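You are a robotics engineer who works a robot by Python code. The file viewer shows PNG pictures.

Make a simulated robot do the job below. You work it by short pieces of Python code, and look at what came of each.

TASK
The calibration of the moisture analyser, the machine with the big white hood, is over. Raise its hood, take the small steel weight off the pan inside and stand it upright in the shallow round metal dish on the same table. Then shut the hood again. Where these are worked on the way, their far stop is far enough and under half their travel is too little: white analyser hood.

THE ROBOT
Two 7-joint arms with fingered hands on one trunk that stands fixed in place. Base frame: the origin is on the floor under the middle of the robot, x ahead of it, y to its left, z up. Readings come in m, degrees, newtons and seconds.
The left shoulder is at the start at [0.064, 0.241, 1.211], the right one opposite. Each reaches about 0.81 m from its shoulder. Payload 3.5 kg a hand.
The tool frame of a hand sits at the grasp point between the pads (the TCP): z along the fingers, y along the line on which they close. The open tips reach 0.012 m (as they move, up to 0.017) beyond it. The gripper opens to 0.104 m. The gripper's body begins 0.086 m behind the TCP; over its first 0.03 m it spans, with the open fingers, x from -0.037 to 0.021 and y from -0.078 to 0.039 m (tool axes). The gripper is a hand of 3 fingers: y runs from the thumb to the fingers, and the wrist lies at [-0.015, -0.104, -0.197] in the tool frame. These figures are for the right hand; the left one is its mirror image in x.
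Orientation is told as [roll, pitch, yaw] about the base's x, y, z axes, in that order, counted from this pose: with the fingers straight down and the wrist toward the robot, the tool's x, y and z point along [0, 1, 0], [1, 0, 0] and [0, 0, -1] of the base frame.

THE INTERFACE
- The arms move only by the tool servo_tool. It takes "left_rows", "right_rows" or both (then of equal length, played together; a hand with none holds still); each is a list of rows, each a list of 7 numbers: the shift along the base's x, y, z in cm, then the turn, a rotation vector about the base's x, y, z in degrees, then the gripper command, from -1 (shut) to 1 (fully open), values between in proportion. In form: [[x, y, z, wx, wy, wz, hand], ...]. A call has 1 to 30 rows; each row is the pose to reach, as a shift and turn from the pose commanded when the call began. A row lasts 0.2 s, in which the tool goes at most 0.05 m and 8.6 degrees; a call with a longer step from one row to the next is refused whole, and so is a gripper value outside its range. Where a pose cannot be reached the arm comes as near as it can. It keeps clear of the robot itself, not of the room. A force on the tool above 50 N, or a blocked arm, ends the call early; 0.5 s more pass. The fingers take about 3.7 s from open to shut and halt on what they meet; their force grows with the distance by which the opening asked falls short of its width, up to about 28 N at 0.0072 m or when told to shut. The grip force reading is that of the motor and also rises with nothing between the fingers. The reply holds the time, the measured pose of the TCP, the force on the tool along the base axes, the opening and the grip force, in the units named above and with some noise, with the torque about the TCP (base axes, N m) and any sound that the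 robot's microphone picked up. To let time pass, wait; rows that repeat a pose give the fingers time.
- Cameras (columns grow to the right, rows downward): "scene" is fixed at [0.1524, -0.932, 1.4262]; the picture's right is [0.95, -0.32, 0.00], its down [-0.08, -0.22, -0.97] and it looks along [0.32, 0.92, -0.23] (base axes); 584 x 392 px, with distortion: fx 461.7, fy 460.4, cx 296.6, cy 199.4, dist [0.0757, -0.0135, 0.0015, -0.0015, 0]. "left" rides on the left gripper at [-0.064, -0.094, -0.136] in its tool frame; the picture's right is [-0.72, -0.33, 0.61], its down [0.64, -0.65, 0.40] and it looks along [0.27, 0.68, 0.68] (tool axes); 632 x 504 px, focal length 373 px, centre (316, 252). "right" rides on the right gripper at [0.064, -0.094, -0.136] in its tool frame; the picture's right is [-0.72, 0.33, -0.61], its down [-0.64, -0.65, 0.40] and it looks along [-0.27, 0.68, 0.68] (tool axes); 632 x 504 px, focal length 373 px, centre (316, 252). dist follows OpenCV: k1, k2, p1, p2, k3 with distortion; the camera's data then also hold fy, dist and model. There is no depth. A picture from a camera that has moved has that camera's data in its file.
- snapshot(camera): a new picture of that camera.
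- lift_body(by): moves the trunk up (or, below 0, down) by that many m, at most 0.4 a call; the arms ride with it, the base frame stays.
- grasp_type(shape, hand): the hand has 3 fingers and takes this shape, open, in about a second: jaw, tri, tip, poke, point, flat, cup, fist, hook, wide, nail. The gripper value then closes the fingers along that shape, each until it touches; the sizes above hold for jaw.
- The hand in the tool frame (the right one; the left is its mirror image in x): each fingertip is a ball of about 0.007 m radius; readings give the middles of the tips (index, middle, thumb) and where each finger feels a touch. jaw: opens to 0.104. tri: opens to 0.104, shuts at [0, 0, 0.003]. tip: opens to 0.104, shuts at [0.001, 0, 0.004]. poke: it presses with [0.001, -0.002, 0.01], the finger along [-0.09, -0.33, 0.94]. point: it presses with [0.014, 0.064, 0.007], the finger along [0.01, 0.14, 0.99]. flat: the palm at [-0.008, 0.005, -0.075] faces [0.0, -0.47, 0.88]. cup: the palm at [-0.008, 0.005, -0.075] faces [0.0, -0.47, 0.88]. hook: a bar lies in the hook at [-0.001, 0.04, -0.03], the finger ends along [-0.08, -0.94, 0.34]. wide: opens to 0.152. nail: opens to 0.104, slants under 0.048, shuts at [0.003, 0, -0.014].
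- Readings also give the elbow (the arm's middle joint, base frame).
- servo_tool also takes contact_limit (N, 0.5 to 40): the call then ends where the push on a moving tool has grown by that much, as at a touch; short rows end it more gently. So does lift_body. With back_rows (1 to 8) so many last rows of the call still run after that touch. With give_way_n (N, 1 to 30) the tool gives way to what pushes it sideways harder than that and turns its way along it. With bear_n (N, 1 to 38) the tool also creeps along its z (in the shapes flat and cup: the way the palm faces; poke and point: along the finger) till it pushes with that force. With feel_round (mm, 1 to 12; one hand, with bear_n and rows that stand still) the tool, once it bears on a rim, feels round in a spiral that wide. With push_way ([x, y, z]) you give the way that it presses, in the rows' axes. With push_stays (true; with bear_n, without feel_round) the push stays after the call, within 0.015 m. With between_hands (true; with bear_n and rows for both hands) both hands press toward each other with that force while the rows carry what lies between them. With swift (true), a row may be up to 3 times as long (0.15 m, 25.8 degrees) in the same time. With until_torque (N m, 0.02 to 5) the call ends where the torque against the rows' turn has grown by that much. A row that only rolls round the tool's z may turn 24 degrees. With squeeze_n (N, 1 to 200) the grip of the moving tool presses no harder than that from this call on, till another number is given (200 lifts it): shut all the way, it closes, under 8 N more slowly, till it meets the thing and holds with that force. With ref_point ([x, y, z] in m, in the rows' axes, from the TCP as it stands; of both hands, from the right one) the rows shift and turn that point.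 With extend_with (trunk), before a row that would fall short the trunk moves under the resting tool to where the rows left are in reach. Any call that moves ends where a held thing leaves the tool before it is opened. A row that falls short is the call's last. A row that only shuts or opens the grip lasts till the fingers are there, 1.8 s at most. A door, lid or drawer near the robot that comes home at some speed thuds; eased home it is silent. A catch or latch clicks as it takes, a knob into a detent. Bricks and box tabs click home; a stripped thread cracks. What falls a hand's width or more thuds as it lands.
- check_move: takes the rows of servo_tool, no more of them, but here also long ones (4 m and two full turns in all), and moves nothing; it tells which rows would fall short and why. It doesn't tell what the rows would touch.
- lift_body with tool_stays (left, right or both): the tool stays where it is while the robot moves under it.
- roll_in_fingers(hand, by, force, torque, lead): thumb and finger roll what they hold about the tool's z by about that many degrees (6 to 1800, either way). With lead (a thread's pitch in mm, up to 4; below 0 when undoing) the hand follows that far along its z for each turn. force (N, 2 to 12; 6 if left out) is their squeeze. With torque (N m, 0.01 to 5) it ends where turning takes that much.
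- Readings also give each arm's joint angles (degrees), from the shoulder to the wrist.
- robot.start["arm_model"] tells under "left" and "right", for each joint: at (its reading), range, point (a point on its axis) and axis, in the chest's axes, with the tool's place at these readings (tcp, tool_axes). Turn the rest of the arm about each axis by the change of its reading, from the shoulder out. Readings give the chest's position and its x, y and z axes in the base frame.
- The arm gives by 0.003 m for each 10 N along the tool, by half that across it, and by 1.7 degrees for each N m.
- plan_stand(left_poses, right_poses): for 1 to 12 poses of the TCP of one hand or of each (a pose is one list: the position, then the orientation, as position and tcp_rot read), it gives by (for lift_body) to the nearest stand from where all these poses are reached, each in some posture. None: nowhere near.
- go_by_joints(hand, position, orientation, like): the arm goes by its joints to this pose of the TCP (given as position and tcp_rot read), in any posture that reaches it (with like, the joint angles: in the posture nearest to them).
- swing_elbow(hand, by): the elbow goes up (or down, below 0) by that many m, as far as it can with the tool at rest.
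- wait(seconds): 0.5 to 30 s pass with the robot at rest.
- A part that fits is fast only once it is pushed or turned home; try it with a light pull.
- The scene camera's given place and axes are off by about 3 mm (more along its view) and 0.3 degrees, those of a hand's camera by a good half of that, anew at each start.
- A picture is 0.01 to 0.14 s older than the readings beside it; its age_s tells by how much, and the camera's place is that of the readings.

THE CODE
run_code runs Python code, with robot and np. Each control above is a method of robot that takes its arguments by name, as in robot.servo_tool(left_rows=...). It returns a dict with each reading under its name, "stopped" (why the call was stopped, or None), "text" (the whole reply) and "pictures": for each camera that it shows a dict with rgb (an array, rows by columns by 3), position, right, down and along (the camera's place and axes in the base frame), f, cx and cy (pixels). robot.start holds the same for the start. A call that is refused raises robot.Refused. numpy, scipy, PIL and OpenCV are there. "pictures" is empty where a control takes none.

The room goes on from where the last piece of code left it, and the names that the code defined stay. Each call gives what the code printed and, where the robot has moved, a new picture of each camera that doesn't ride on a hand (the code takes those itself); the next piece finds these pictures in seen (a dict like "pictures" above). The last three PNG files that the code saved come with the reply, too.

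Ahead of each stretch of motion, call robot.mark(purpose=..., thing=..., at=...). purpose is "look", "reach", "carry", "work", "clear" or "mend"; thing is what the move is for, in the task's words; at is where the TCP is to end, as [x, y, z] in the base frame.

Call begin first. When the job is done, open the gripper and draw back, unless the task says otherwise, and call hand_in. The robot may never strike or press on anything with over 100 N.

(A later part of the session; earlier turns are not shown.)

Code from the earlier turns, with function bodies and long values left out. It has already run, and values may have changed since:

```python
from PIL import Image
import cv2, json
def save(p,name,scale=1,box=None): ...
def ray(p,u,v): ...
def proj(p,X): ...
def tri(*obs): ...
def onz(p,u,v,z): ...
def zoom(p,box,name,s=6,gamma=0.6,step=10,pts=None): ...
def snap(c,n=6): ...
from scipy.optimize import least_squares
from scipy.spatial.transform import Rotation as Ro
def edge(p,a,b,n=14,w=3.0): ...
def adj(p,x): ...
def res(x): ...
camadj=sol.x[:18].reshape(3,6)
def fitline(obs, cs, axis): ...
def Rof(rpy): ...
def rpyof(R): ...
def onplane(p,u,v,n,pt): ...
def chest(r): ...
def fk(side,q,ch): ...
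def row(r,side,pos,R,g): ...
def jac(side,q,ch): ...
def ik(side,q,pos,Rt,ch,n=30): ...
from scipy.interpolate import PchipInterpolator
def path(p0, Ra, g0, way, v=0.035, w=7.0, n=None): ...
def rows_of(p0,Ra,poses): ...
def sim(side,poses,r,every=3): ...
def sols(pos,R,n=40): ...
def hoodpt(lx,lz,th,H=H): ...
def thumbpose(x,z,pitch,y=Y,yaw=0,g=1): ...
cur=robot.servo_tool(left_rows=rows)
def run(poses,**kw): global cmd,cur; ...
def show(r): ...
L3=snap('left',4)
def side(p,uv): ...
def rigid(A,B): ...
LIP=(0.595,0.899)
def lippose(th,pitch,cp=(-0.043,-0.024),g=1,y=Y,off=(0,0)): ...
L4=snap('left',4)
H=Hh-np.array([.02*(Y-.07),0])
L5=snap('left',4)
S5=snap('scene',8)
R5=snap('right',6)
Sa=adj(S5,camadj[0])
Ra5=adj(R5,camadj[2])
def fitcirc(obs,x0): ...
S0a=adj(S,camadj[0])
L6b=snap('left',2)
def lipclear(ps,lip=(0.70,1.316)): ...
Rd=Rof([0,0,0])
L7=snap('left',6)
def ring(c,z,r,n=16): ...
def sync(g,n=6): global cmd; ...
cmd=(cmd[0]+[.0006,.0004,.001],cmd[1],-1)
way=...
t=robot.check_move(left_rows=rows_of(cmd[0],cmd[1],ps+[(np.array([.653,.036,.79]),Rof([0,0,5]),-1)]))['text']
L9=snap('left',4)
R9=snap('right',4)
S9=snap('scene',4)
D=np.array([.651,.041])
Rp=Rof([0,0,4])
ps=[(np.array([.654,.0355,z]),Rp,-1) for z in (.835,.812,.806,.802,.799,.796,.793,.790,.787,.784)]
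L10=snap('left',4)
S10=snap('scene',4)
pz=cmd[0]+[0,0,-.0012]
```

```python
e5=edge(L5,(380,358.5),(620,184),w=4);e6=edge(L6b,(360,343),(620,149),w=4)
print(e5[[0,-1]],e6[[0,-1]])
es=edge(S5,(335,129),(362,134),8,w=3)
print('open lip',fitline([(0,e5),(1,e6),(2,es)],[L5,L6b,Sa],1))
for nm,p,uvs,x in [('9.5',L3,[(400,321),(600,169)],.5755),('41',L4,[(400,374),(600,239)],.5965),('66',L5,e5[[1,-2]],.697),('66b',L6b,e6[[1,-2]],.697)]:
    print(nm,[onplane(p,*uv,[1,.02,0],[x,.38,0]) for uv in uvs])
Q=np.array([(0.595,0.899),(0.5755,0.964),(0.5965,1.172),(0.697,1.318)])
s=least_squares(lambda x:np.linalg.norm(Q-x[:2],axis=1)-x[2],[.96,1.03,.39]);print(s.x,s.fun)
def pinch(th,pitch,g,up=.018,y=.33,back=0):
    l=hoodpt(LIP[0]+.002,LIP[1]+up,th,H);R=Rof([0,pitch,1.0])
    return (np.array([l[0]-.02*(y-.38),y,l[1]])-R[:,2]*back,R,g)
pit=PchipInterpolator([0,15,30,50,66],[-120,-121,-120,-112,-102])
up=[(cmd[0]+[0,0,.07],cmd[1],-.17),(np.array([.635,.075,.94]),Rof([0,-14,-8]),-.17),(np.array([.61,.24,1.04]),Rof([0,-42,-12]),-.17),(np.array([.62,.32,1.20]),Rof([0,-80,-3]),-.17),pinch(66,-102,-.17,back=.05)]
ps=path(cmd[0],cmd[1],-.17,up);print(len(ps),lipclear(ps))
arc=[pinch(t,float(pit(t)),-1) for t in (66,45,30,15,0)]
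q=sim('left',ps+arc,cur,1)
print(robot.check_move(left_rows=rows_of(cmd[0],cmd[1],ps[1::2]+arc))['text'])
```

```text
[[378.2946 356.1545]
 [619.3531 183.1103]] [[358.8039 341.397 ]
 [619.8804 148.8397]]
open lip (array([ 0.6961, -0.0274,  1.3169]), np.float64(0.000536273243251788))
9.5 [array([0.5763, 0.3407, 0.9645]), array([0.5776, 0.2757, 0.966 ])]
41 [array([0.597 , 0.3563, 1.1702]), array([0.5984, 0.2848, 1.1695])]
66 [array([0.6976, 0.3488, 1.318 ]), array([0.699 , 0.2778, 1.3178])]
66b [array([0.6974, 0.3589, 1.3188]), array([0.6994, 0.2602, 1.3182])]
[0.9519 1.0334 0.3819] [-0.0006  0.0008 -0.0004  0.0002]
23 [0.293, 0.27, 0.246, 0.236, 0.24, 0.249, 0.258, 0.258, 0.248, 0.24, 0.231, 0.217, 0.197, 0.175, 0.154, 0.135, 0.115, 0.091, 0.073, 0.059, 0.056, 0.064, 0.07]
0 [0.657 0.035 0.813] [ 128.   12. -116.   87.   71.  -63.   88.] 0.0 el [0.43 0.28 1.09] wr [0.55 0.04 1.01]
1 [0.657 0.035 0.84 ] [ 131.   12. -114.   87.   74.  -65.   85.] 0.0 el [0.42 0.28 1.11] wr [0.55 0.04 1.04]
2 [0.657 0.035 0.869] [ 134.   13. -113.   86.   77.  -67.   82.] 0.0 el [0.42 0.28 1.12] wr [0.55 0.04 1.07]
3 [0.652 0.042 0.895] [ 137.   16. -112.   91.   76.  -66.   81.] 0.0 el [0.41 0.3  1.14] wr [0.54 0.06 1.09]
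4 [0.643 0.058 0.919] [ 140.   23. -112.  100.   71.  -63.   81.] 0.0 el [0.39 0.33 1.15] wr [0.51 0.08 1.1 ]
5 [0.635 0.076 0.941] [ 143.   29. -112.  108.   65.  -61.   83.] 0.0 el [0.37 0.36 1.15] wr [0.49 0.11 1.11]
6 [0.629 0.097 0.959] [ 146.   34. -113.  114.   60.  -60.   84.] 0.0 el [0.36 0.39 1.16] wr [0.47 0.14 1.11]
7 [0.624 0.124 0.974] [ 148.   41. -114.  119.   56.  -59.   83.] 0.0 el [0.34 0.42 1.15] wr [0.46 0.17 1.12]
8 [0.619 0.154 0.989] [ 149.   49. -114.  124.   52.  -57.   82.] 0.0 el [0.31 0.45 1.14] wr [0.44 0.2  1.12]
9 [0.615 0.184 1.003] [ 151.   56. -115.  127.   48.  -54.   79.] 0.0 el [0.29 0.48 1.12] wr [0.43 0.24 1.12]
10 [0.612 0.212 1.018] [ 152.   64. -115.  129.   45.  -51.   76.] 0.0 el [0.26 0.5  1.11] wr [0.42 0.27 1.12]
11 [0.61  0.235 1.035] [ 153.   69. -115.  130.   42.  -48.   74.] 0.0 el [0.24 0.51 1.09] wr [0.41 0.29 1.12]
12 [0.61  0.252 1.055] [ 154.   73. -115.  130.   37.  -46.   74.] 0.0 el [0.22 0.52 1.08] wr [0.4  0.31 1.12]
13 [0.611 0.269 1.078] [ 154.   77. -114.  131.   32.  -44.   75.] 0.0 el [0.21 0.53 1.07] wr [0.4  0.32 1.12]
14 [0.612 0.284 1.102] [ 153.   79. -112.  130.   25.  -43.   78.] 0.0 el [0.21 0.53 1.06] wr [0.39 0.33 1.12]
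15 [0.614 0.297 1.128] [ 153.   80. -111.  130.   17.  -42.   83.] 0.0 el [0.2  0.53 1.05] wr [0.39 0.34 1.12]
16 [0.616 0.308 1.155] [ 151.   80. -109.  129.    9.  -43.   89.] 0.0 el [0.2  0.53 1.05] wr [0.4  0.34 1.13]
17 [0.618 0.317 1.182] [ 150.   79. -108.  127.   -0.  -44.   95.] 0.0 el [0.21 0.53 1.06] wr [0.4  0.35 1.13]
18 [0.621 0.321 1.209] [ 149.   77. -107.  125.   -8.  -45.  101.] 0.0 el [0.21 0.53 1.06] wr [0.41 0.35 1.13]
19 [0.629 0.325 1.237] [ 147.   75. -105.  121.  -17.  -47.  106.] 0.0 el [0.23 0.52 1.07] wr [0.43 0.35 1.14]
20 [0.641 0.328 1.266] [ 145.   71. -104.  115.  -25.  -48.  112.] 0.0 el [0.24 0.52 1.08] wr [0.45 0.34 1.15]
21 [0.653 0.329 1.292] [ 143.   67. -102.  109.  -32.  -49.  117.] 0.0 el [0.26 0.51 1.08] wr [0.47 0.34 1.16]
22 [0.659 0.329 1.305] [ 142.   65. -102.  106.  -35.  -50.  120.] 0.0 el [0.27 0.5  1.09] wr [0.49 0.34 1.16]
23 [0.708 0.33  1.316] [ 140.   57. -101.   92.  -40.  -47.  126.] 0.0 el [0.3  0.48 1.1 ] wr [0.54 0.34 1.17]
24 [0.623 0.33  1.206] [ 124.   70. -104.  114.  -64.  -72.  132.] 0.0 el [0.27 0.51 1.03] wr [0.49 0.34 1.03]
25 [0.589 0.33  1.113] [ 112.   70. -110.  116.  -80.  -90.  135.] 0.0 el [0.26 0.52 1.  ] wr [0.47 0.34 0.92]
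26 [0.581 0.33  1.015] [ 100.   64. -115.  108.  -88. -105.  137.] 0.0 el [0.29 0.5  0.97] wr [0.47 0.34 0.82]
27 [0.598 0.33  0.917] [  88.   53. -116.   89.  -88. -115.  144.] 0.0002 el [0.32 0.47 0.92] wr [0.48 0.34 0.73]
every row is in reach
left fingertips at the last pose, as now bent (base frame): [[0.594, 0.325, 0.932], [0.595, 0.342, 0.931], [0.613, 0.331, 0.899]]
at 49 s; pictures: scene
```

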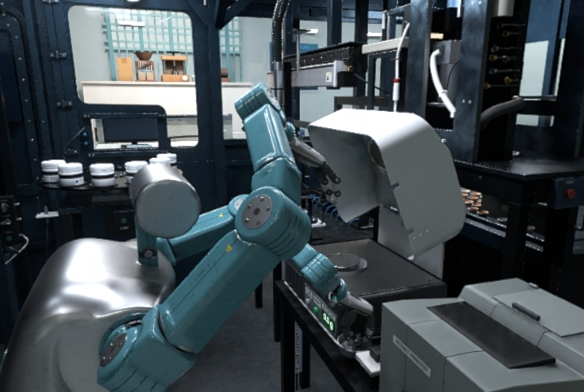

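```python
H=np.array([0.952,1.0334]);TO=68.5
print(hoodpt(*LIP,TO,H))
robot.mark(purpose='clear',thing='small steel weight',at=[.655,.035,.865])
run([(cmd[0],cmd[1],-.15),(cmd[0]+[-.002,0,.006],cmd[1],-.15),(cmd[0]+[-.002,0,.02],cmd[1],-.15),(cmd[0]+[-.002,0,.042],cmd[1],-.15),(cmd[0]+[-.003,0,.066],cmd[1],-.15)])
L11=snap('left',3);zoom(L11,(250,230,560,504),'a.png',3,gamma=.6,step=20)
assert not cur['stopped'] and cur['left_opening']>.036
up=[(np.array([.635,.075,.945]),Rof([0,-14,-8]),-.15),(np.array([.61,.24,1.04]),Rof([0,-42,-12]),-.15),(np.array([.62,.32,1.20]),Rof([0,-80,-3]),-.15),pinch(TO,-104,-.15,back=.045)]
ps=path(*cmd,up);print(len(ps),lipclear(ps),np.array([p for p,R,g in ps[:5]]))
t=robot.check_move(left_rows=rows_of(cmd[0],cmd[1],ps))['text'];assert t.startswith('every'),t
robot.mark(purpose='reach',thing='white analyser hood',at=pinch(TO,-104,0)[0].tolist())
run(ps)
L12=snap('left',4);S12=snap('scene',4);R12=snap('right',4)
zoom(L12,(0,0,632,504),'left.png',2,gamma=.7,step=40,pts=[[hoodpt(*LIP,TO,H)[0]-.02*(y-.38),y,hoodpt(*LIP,TO,H)[1]] for y in np.arange(.2,.5,.02)])
zoom(R12,(70,200,240,360),'c.png',5,gamma=.55)
```

```text
[0.6961 1.3163]
clock: 51.6
left_position: [0.6543, 0.0358, 0.8641]
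left_tcp_rot: [0.2, -0.1, 4.1]
left_ft_force: [-0.5, -0.3, -1.0]
left_ft_torque: [-0.01, -0.02, 0.0]
left_opening: 0.0445
left_grip_force: 0.1
left_shape: jaw
left_fingertips: [[-0.0058, 0.0292, 0.0039], [0.0107, 0.0289, 0.0038], [0.0003, -0.0303, 0.0038]]
left_joint angles: [133.7, 12.8, -113.1, 87.3, 77.1, -66.7, 83.3]
left_elbow: [0.4172, 0.2814, 1.1211]
left joints allow a turn about the tool's z of: [110.0, -80.0] 
stopped None
tips [[0.6838 0.0321 0.8602]
 [0.6824 0.0486 0.8604]
 [0.6241 0.0339 0.8602]]
21 [0.25, 0.244, 0.243, 0.248, 0.258, 0.251, 0.243, 0.235, 0.228, 0.21, 0.19, 0.168, 0.148, 0.129, 0.106, 0.084, 0.067, 0.055, 0.053, 0.062, 0.062] [[0.6508 0.0397 0.8776]
 [0.645  0.0496 0.9028]
 [0.6388 0.0637 0.9294]
 [0.6335 0.0805 0.9509]
 [0.6281 0.1037 0.968 ]]
clock: 56.2
left_position: [0.6719, 0.331, 1.3106]
left_tcp_rot: [179.5, -76.0, -178.5]
left_ft_force: [0.1, 0.4, 0.3]
left_ft_torque: [0.02, 0.02, -0.02]
left_opening: 0.0446
left_grip_force: 0.1
left_shape: jaw
left_fingertips: [[-0.0058, 0.0292, 0.0039], [0.0107, 0.0289, 0.0038], [0.0003, -0.0303, 0.0038]]
left_joint angles: [136.4, 62.5, -95.8, 101.6, -40.1, -48.7, 121.5]
left_elbow: [0.2855, 0.495, 1.0804]
left joints allow a turn about the tool's z of: [40.0, -270.0] 
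stopped None
tips [[0.6687 0.3251 1.3399]
 [0.6684 0.3416 1.3396]
 [0.6829 0.3316 1.2821]]
at 56 s; pictures: scene, a.png, left.png, c.png
```

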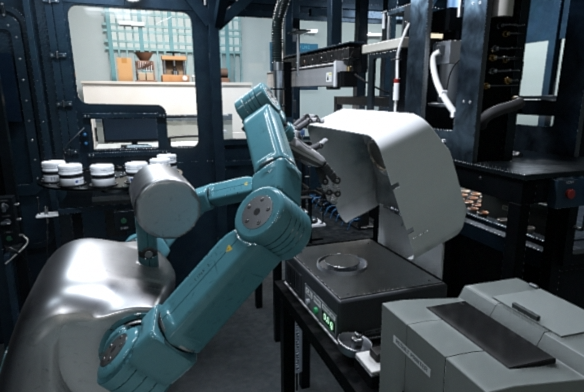

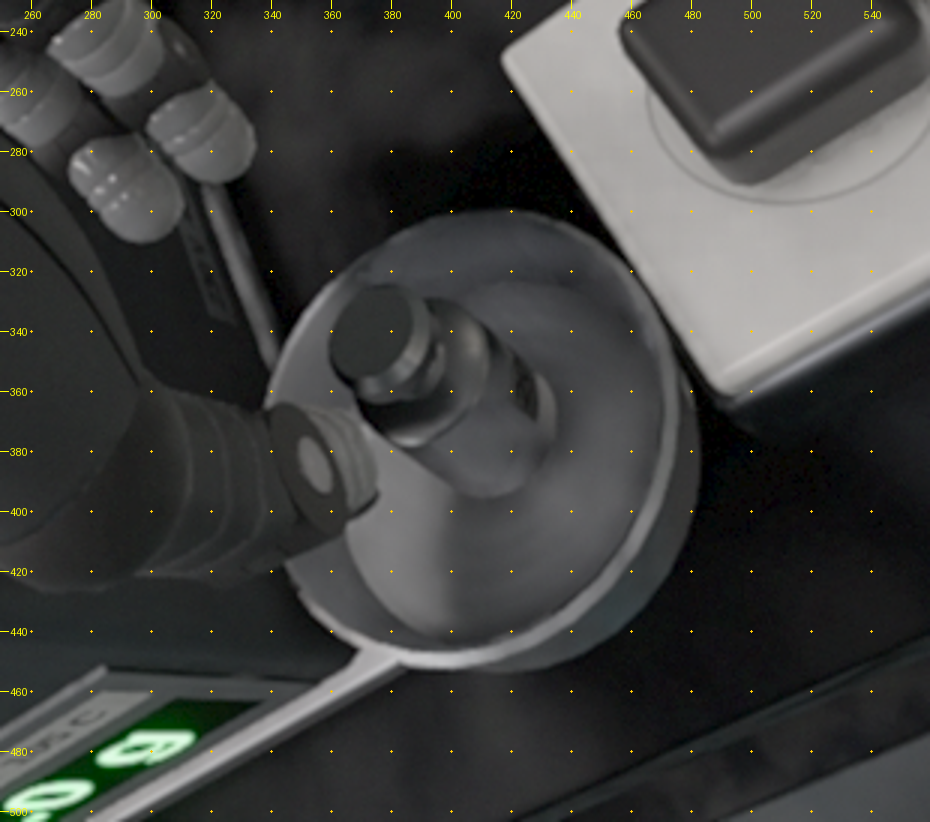

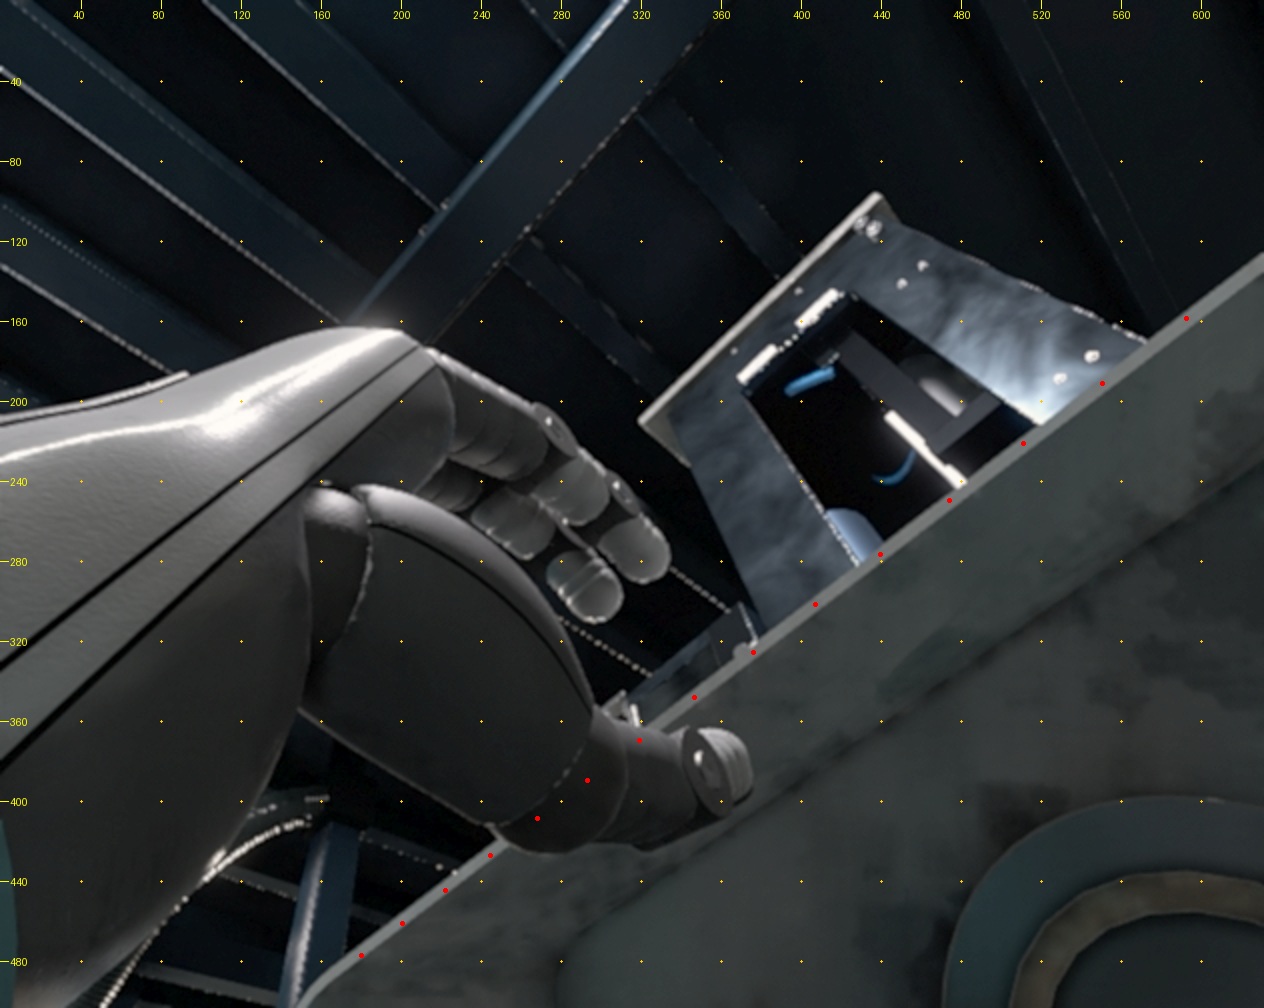

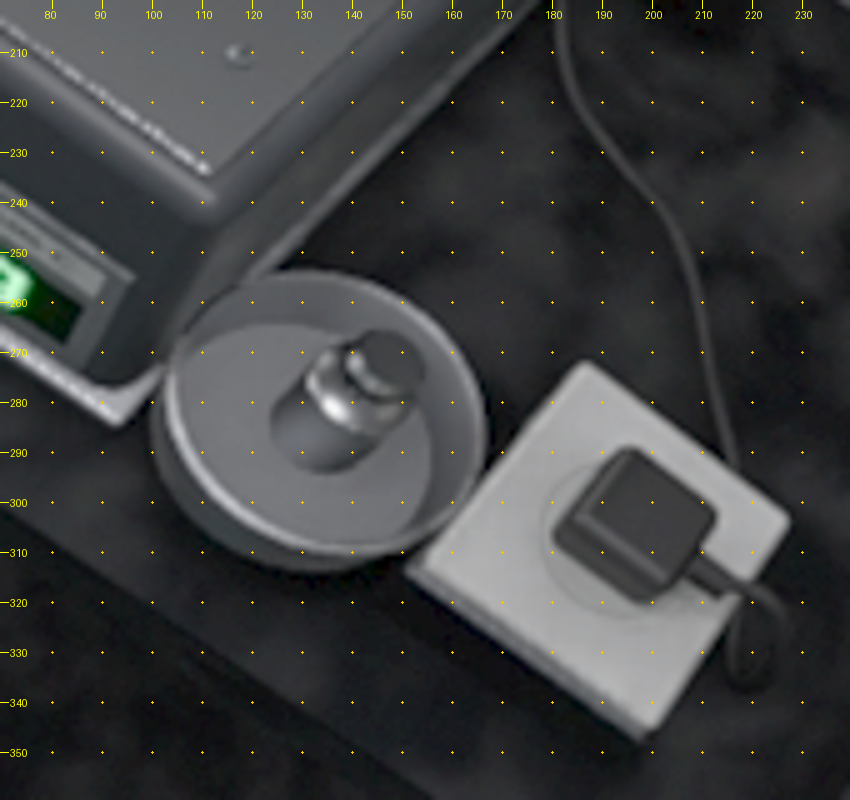

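```python
S12=snap('scene',10);R12=snap('right',10)
def pair(ps_,box,name,s,gamma):
    ims=[]
    for p in ps_:
        zoom(p,box,'t.jpg',s,gamma=gamma);ims.append(Image.open('t.jpg').copy())
    im=Image.new('RGB',(sum(i.width for i in ims),ims[0].height));x=0
    for i in ims: im.paste(i,(x,0));x+=i.width
    im.save(name)
pair([S5,S12],(325,315,390,380),'a.png',11,.45)
pair([R5,R12],(85,235,185,335),'b.png',7,.45)
pair([L9,L11],(310,270,510,490),'c.png',4,.4)
```

```text
at 56 s; pictures: a.png, b.png, c.png
```

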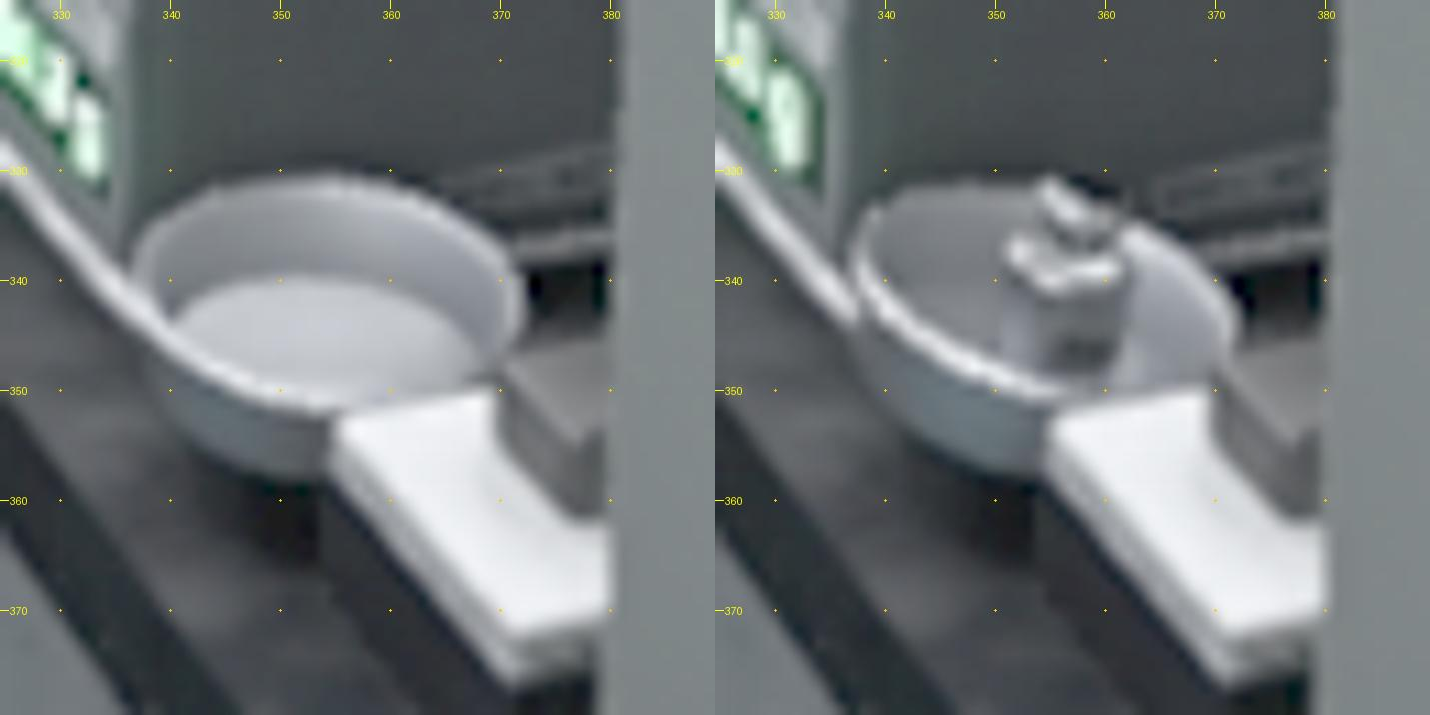

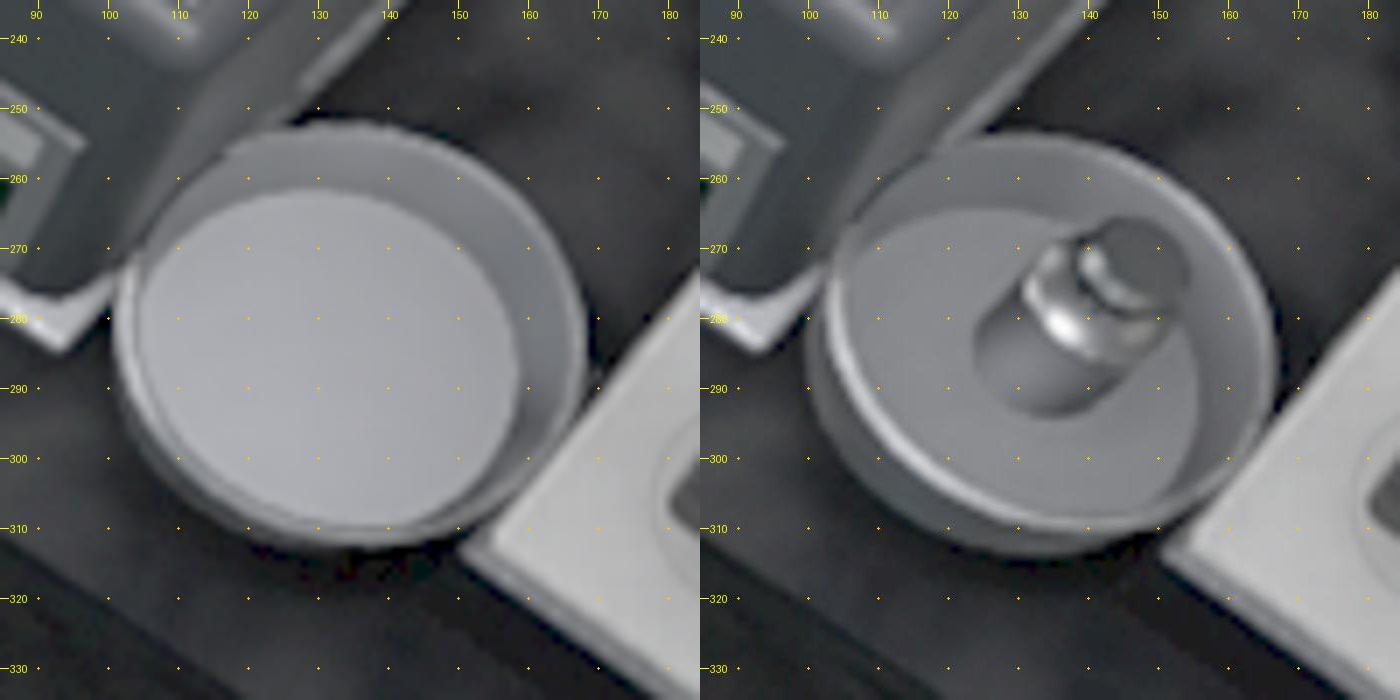

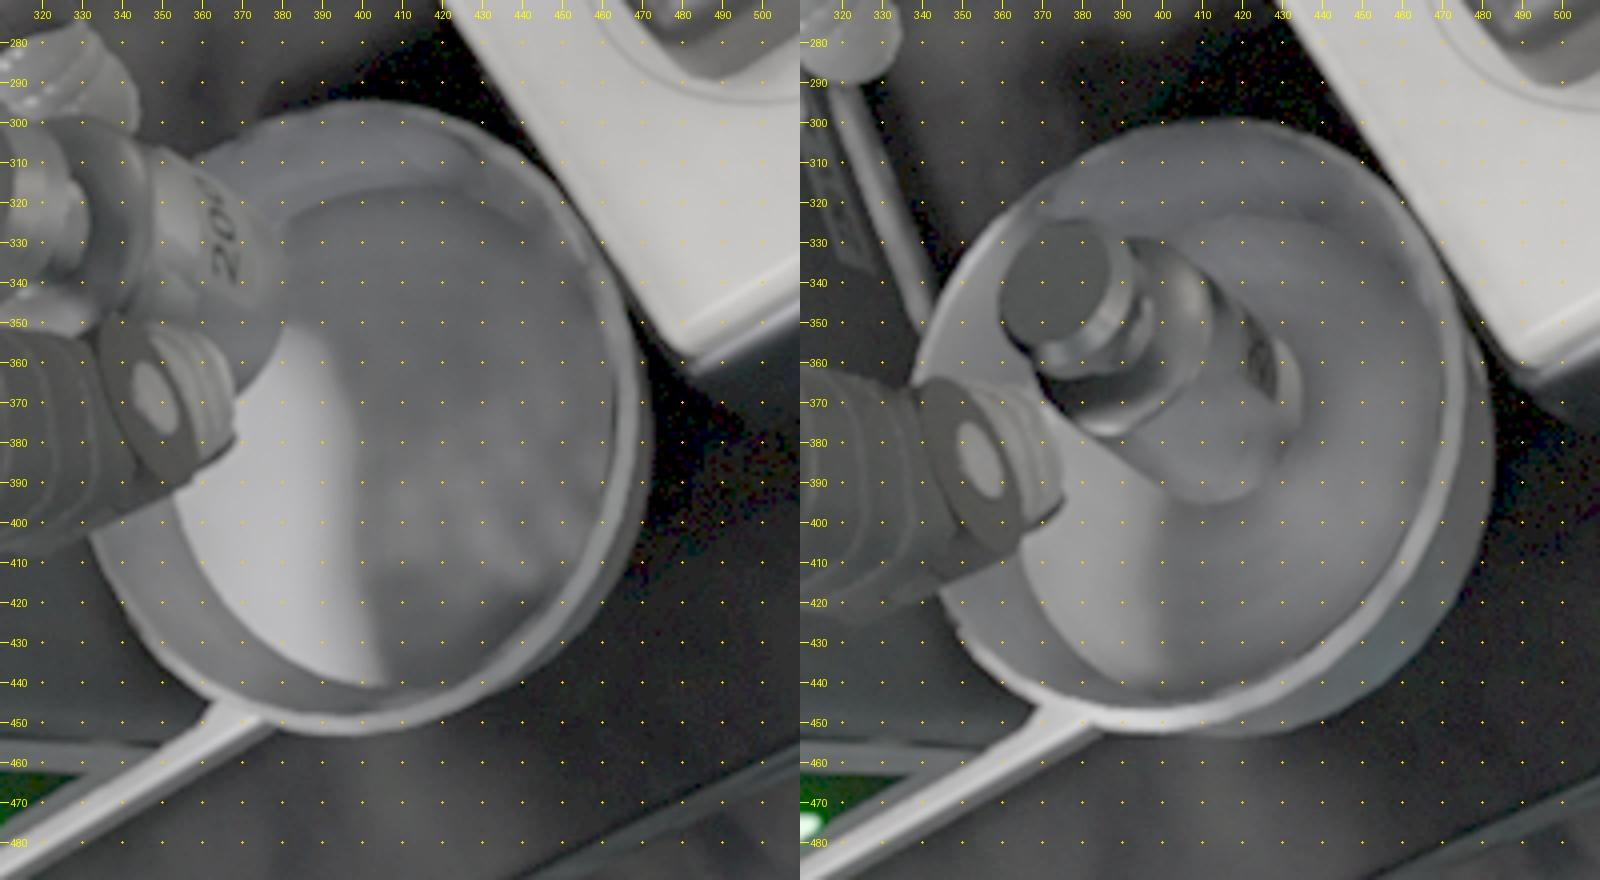

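```python
def circ(x,n=1441):
    a=np.linspace(0,2*np.pi,n);R=Ro.from_rotvec([x[4],x[5],0],degrees=True).as_matrix()
    return x[:3]+(np.c_[np.cos(a),np.sin(a),0*a]*x[3])@R.T
def fitc(obs,x0):
    def r(x):
        out=[];c=circ(x,361)
        for p,uv in obs:
            q=proj(p,c).astype(np.float32)
            for u,v in uv: out.append(cv2.pointPolygonTest(q.reshape(-1,1,2),(float(u),float(v)),True))
        return np.array(out)
    s=least_squares(r,x0,x_scale=[.001]*4+[1,1],jac=lambda x:np.array([(r(x+d)-r(x-d))/(2*d.sum()) for d in np.diag([1e-4]*4+[.2,.2])]).T);return s.x,np.abs(s.fun).max()
def px(l,x0,y0,s,off=0): return [(x0+(u-off)/s-.5,y0+v/s-.5) for u,v in l]
Sb=adj(S12,camadj[0]);Rb=adj(R12,camadj[2])
before=[(Sa,px([(130,278),(200,200),(335,172),(450,207),(525,305),(320,415),(210,378)],325,315,11)),
(Ra5,px([(112,330),(150,450),(260,533),(370,549),(480,520),(588,335),(550,220),(450,143),(335,120)],85,235,7)),
(L9,px([(370,99),(500,135),(600,250),(640,420),(600,580),(500,690),(345,735),(200,692),(92,545),(250,125)],310,270,4))]
after=[(Sb,px([(853,255),(900,195),(990,180),(1160,240),(1240,330),(1050,400),(920,345)],325,315,11,715)),
(Rb,px([(826,305),(870,425),(980,510),(1085,532),(1190,505),(1277,355),(1240,240),(1130,153),(1015,130)],85,235,7,700)),
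(L11,px([(1230,117),(1350,155),(1440,260),(1468,410),(1430,560),(1330,680),(1150,735),(1030,705),(960,630),(915,380),(1010,215)],310,270,4,800))]
xb=fitc(before,np.array([.651,.041,.792,.046,0,3.]));xa=fitc(after,np.array([.651,.041,.792,.046,0,12.]));print(xb,xa)
k=tri((Rb,*px([(1140,255)],85,235,7,700)[0]),(L11,*px([(1056,285)],310,270,4,800)[0]));print('knob top',k)
n=Ro.from_rotvec([xa[0][4],xa[0][5],0],degrees=True).apply([0,0,1]);print(n,'base',k[0]-n*.05,'floor c',xa[0][:3]-n*.0205)
print('socket bottom',onplane(Sa,354.3,368,[1,0,0],[.632,0,0]))
zoom(L11,(310,270,560,504),'c.png',5,gamma=.4,pts=np.vstack([circ(xa[0],40),circ(np.r_[k[0]-n*.05,.014,xa[0][4:]],16)]))
zoom(S12,(300,300,400,392),'a.png',11,gamma=.35)
```

```text
(array([ 0.6518,  0.0407,  0.7911,  0.0461,  2.3122, -1.6927]), np.float64(1.519815487467445)) (array([0.651 , 0.0402, 0.7918, 0.0453, 2.4506, 8.9111]), np.float64(1.3603943355802746))
knob top (array([0.663 , 0.0389, 0.8132]), [[-0.0, 0.0], [-0.1, -0.2]])
[ 0.1549 -0.0426  0.987 ] base [0.6553 0.041  0.7638] floor c [0.6478 0.0411 0.7715]
socket bottom [0.632  0.0006 0.7445]
at 56 s; pictures: c.png, a.png
```

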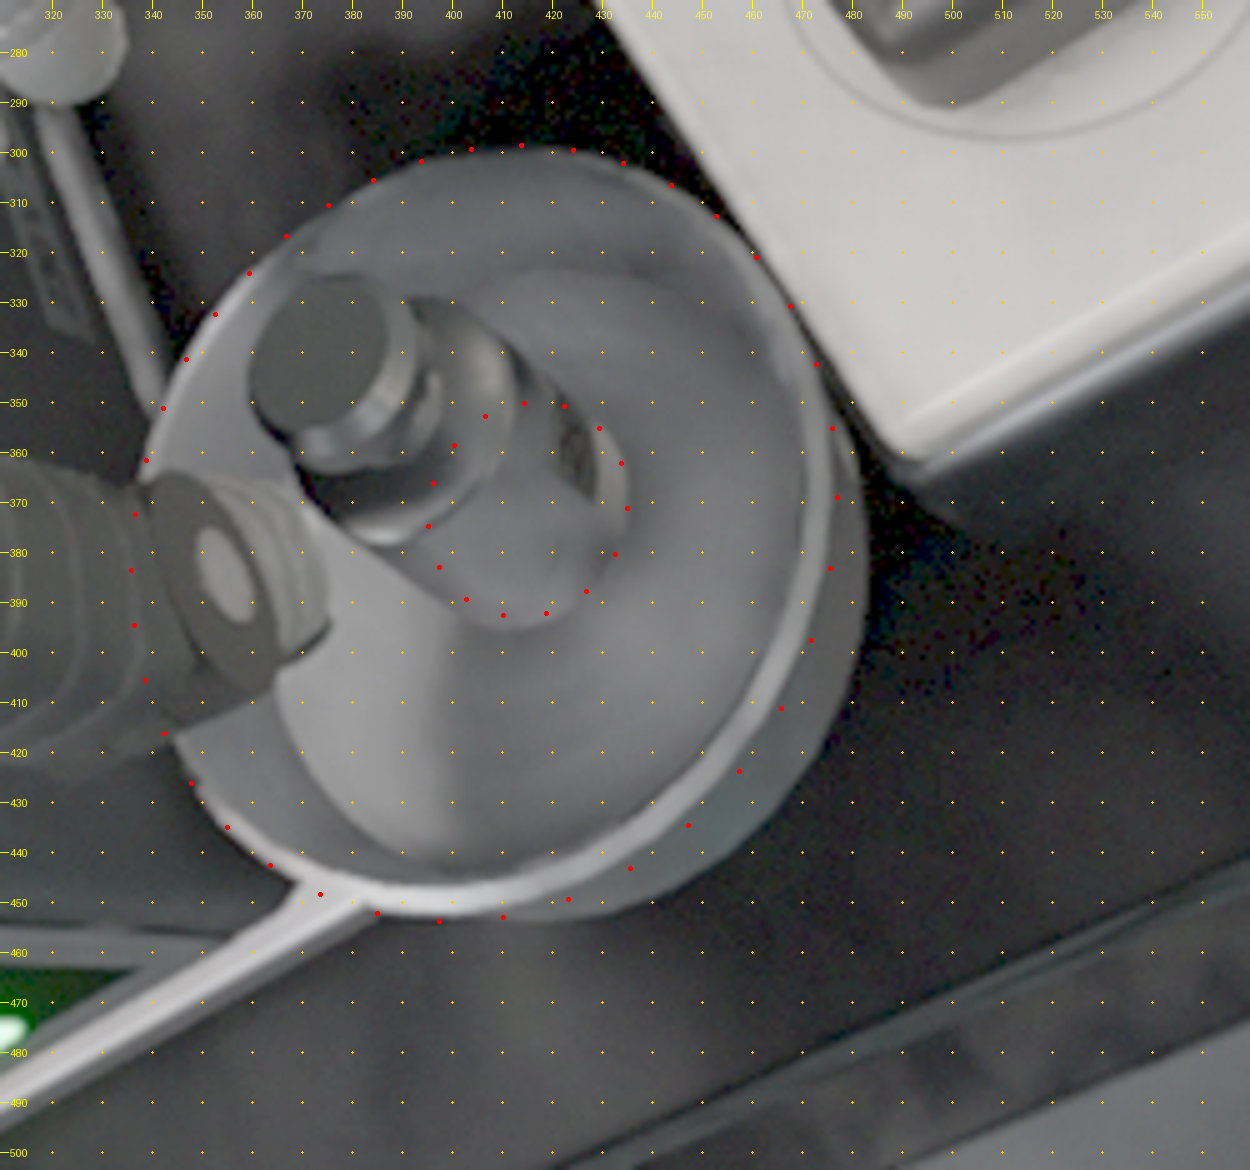

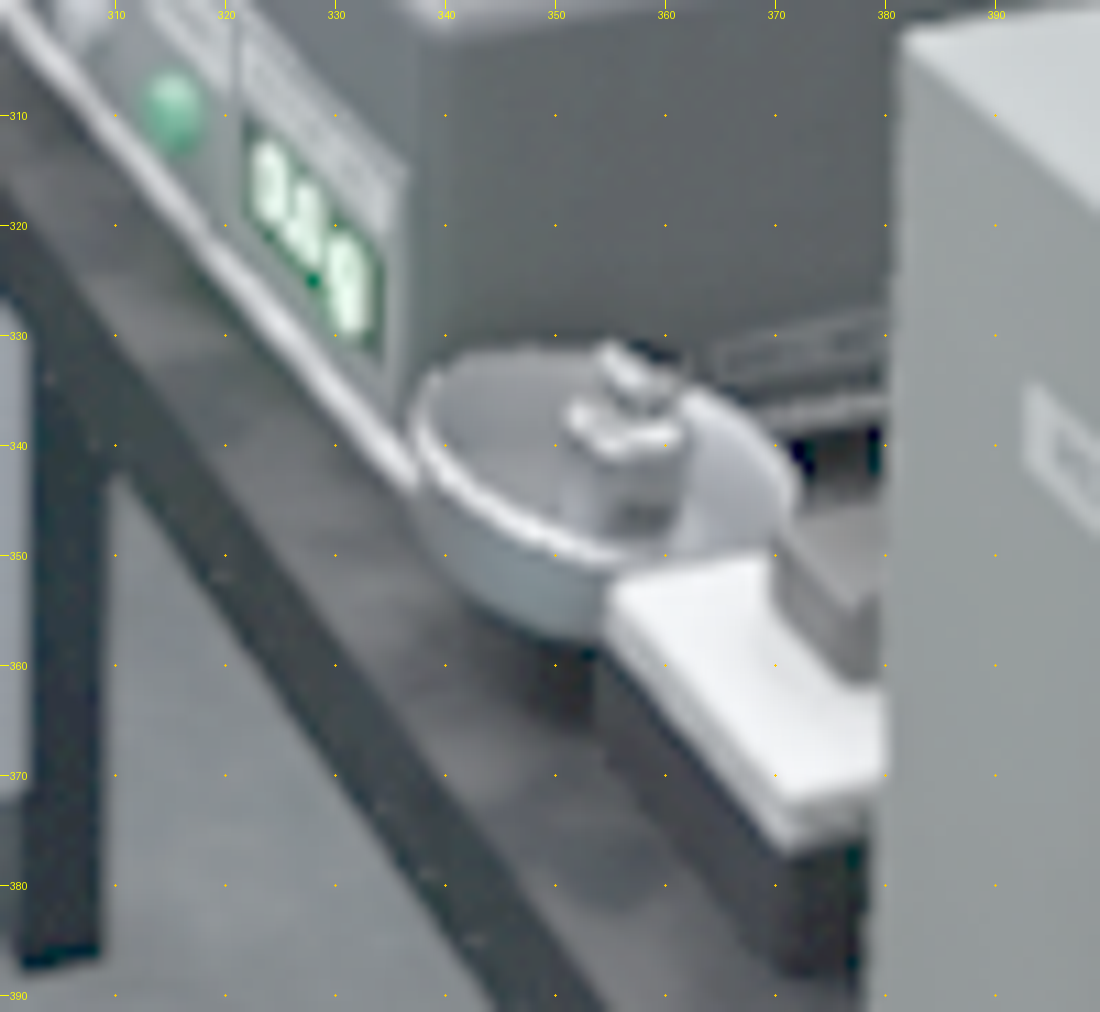

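```python
r=robot.wait(seconds=4)
R13=snap('right',10);S13=snap('scene',10)
def reg(a,b,box):
    x0,y0,x1,y1=box
    A_=a['f32'].mean(2)[y0:y1,x0:x1].astype(np.float32);B_=b['f32'].mean(2)[y0:y1,x0:x1].astype(np.float32)
    M=np.eye(2,3,dtype=np.float32)
    return cv2.findTransformECC(A_,B_,M,cv2.MOTION_TRANSLATION,(3,100,1e-6),None,1)[1][:,2]
print('weight',reg(R12,R13,(128,262,156,290)),'plug',reg(R12,R13,(175,285,215,325)))
pair([S9,S10,S13],(325,315,380,370),'a.png',9,.45)
zoom(L10,(250,240,470,470),'b.png',5,gamma=.4,pts=circ(xb[0],40))
zoom(R13,(95,245,175,320),'c.png',12,gamma=.6,step=5)
```

```text
weight [ 0.1433 -0.0789] plug [ 0.1245 -0.0519]
at 60 s; pictures: scene, a.png, b.png, c.png
```

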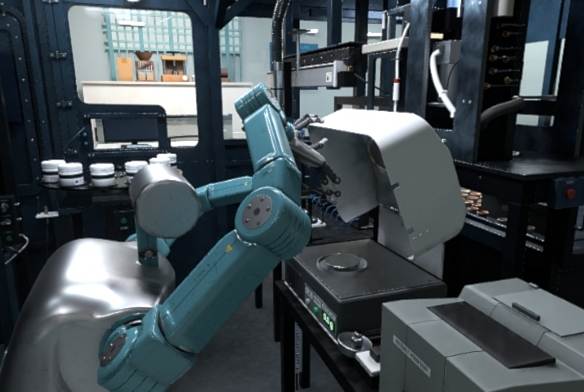

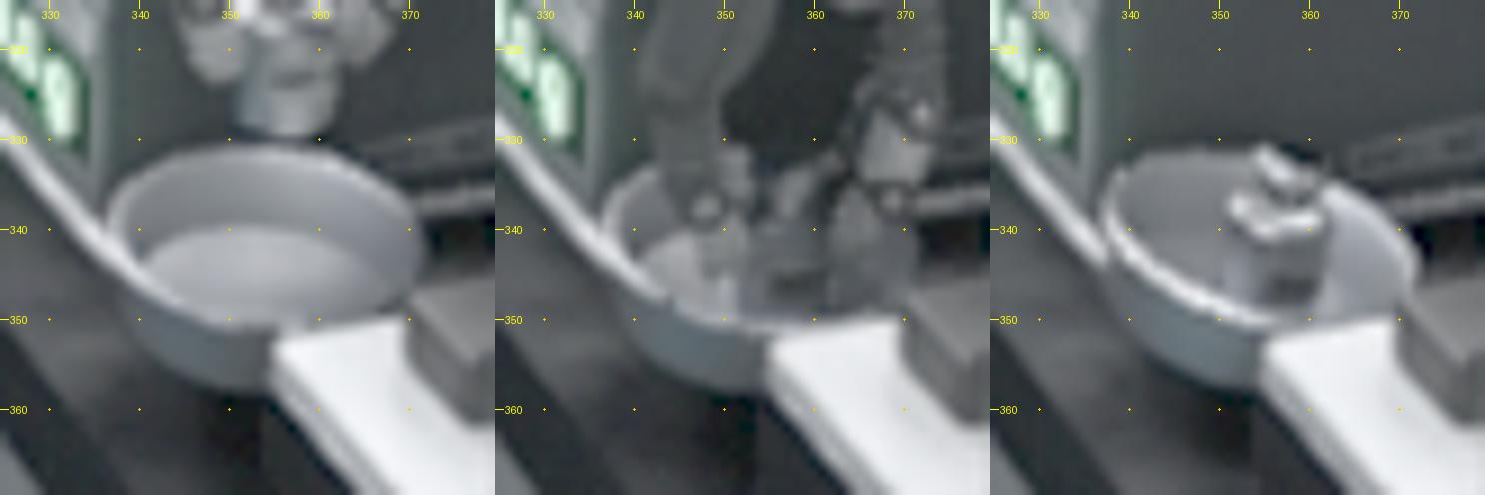

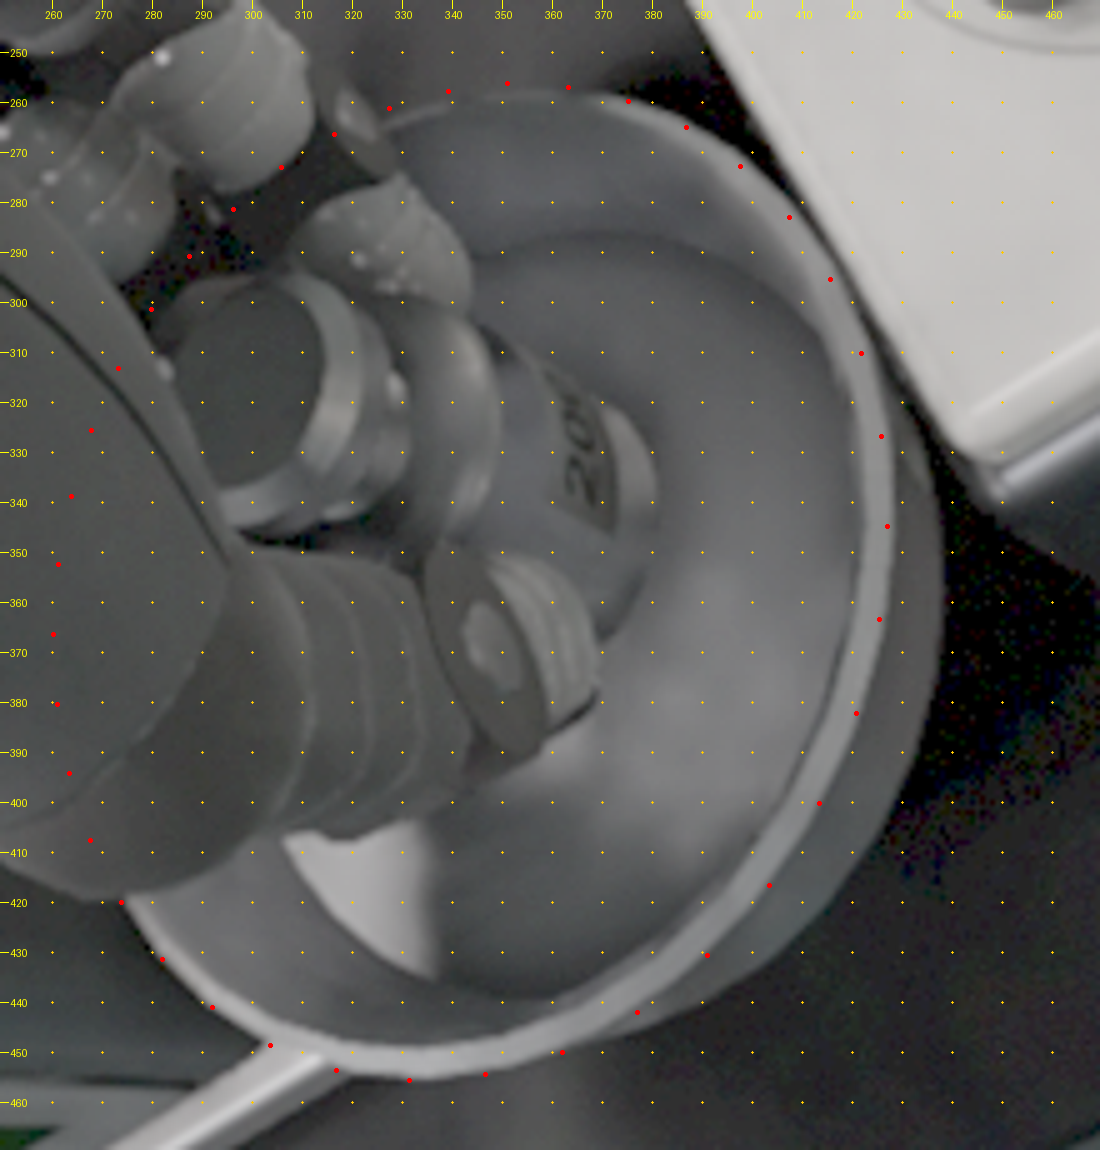

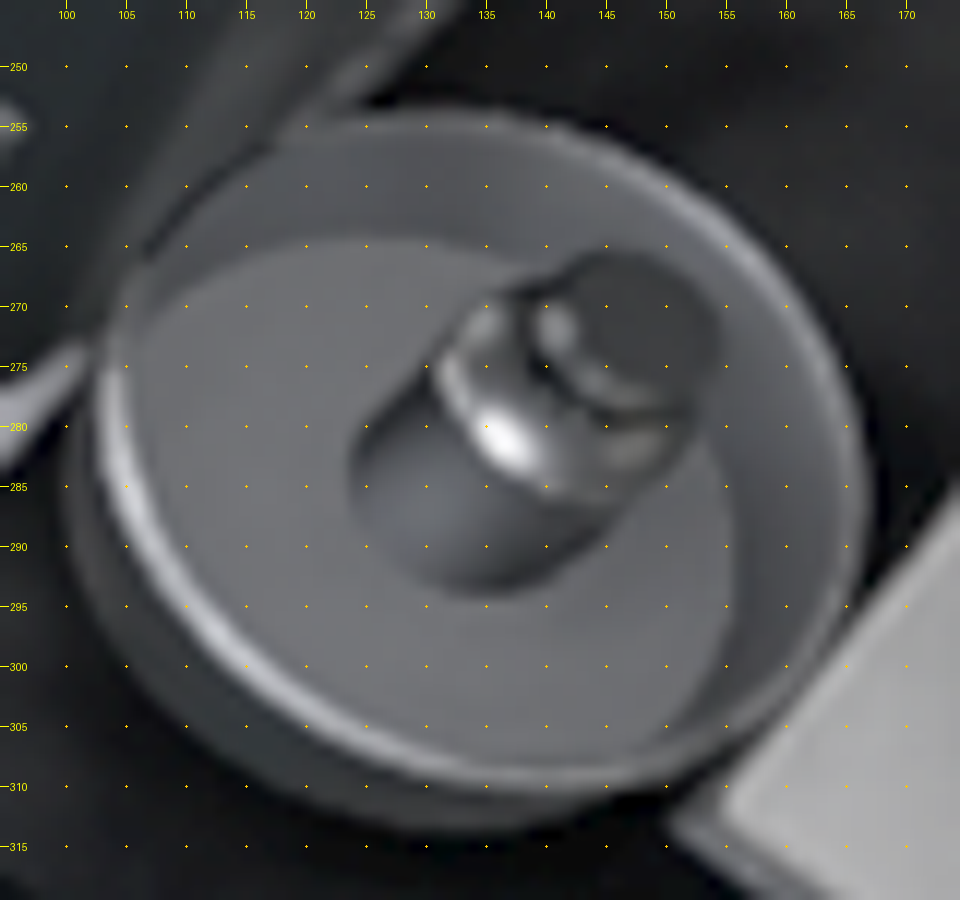

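```python
Rb=adj(R13,camadj[2]);Sb=adj(S13,camadj[0])
print('orig top',tri((L7,359.5,335.5),(Ra5,25.7,29.3),(Sa,341.3,246.3)))
print('top',tri((Rb,147.3,271.3),(L11,373.5,340.7),(Sb,357.8,332.7)))
for z in (.768,.771):
    b1=onz(Rb,133.2,285.3,z);t1=onz(Rb,147.3,271.3,z+.047);b2=onz(L11,413.5,372.5,z);t2=onz(L11,373.5,340.7,z+.047)
    print(b1,t1,np.degrees(np.arctan((t1-b1)[:2]/.047)),b2,t2,np.degrees(np.arctan((t2-b2)[:2]/.047)))
print('held top',onz(L10,298.5,316,.819),'base edge',onz(L10,381,336,.771))
# silhouettes of plinth and socket edge
print('plinth side',[onz(L11,*u,.766) for u in [(324,291),(343,346)]],[onz(Rb,*u,.766) for u in [(132,245),(122,254),(93,285)]])
print('socket edge',[onz(L11,*u,.788) for u in [(433,270),(490,359)]],[onz(Rb,*u,.788) for u in [(155,312),(174,286)]])
print('wall',tri((L9,415,425),(Ra5,112,241),(Sa,339,301)))
zoom(L11,(280,260,420,480),'a.png',6,gamma=.4)
```

```text
orig top (array([0.7345, 0.3057, 0.9539]), [[-0.6, 3.6], [0.8, 1.5], [0.4, -0.4]])
top (array([0.6604, 0.0383, 0.8159]), [[-0.1, 0.4], [-0.0, 2.0], [0.5, -0.2]])
[0.6541 0.0409 0.768 ] [0.6615 0.0385 0.815 ] [ 8.8754 -2.9083] [0.6531 0.0407 0.768 ] [0.6619 0.0382 0.815 ] [10.6512 -3.1527]
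[0.6527 0.0408 0.771 ] [0.6599 0.0385 0.818 ] [ 8.6759 -2.9004] [0.652  0.0398 0.771 ] [0.6604 0.037  0.818 ] [10.1336 -3.4123]
held top [0.6562 0.0364 0.819 ] base edge [0.6525 0.0238 0.771 ]
plinth side [array([0.7511, 0.0811, 0.766 ]), array([0.6978, 0.0823, 0.766 ])] [array([0.7069, 0.0835, 0.766 ]), array([0.6847, 0.0842, 0.766 ]), array([0.6209, 0.0812, 0.766 ])]
socket edge [array([ 0.6942, -0.0073,  0.788 ]), array([ 0.6313, -0.0066,  0.788 ])] [array([ 0.6316, -0.0072,  0.788 ]), array([ 0.6824, -0.0047,  0.788 ])]
wall (array([0.6076, 0.0498, 0.8965]), [[-139.7, 11.1], [19.7, 30.1], [-0.8, 3.6]])
at 60 s; pictures: a.png
```

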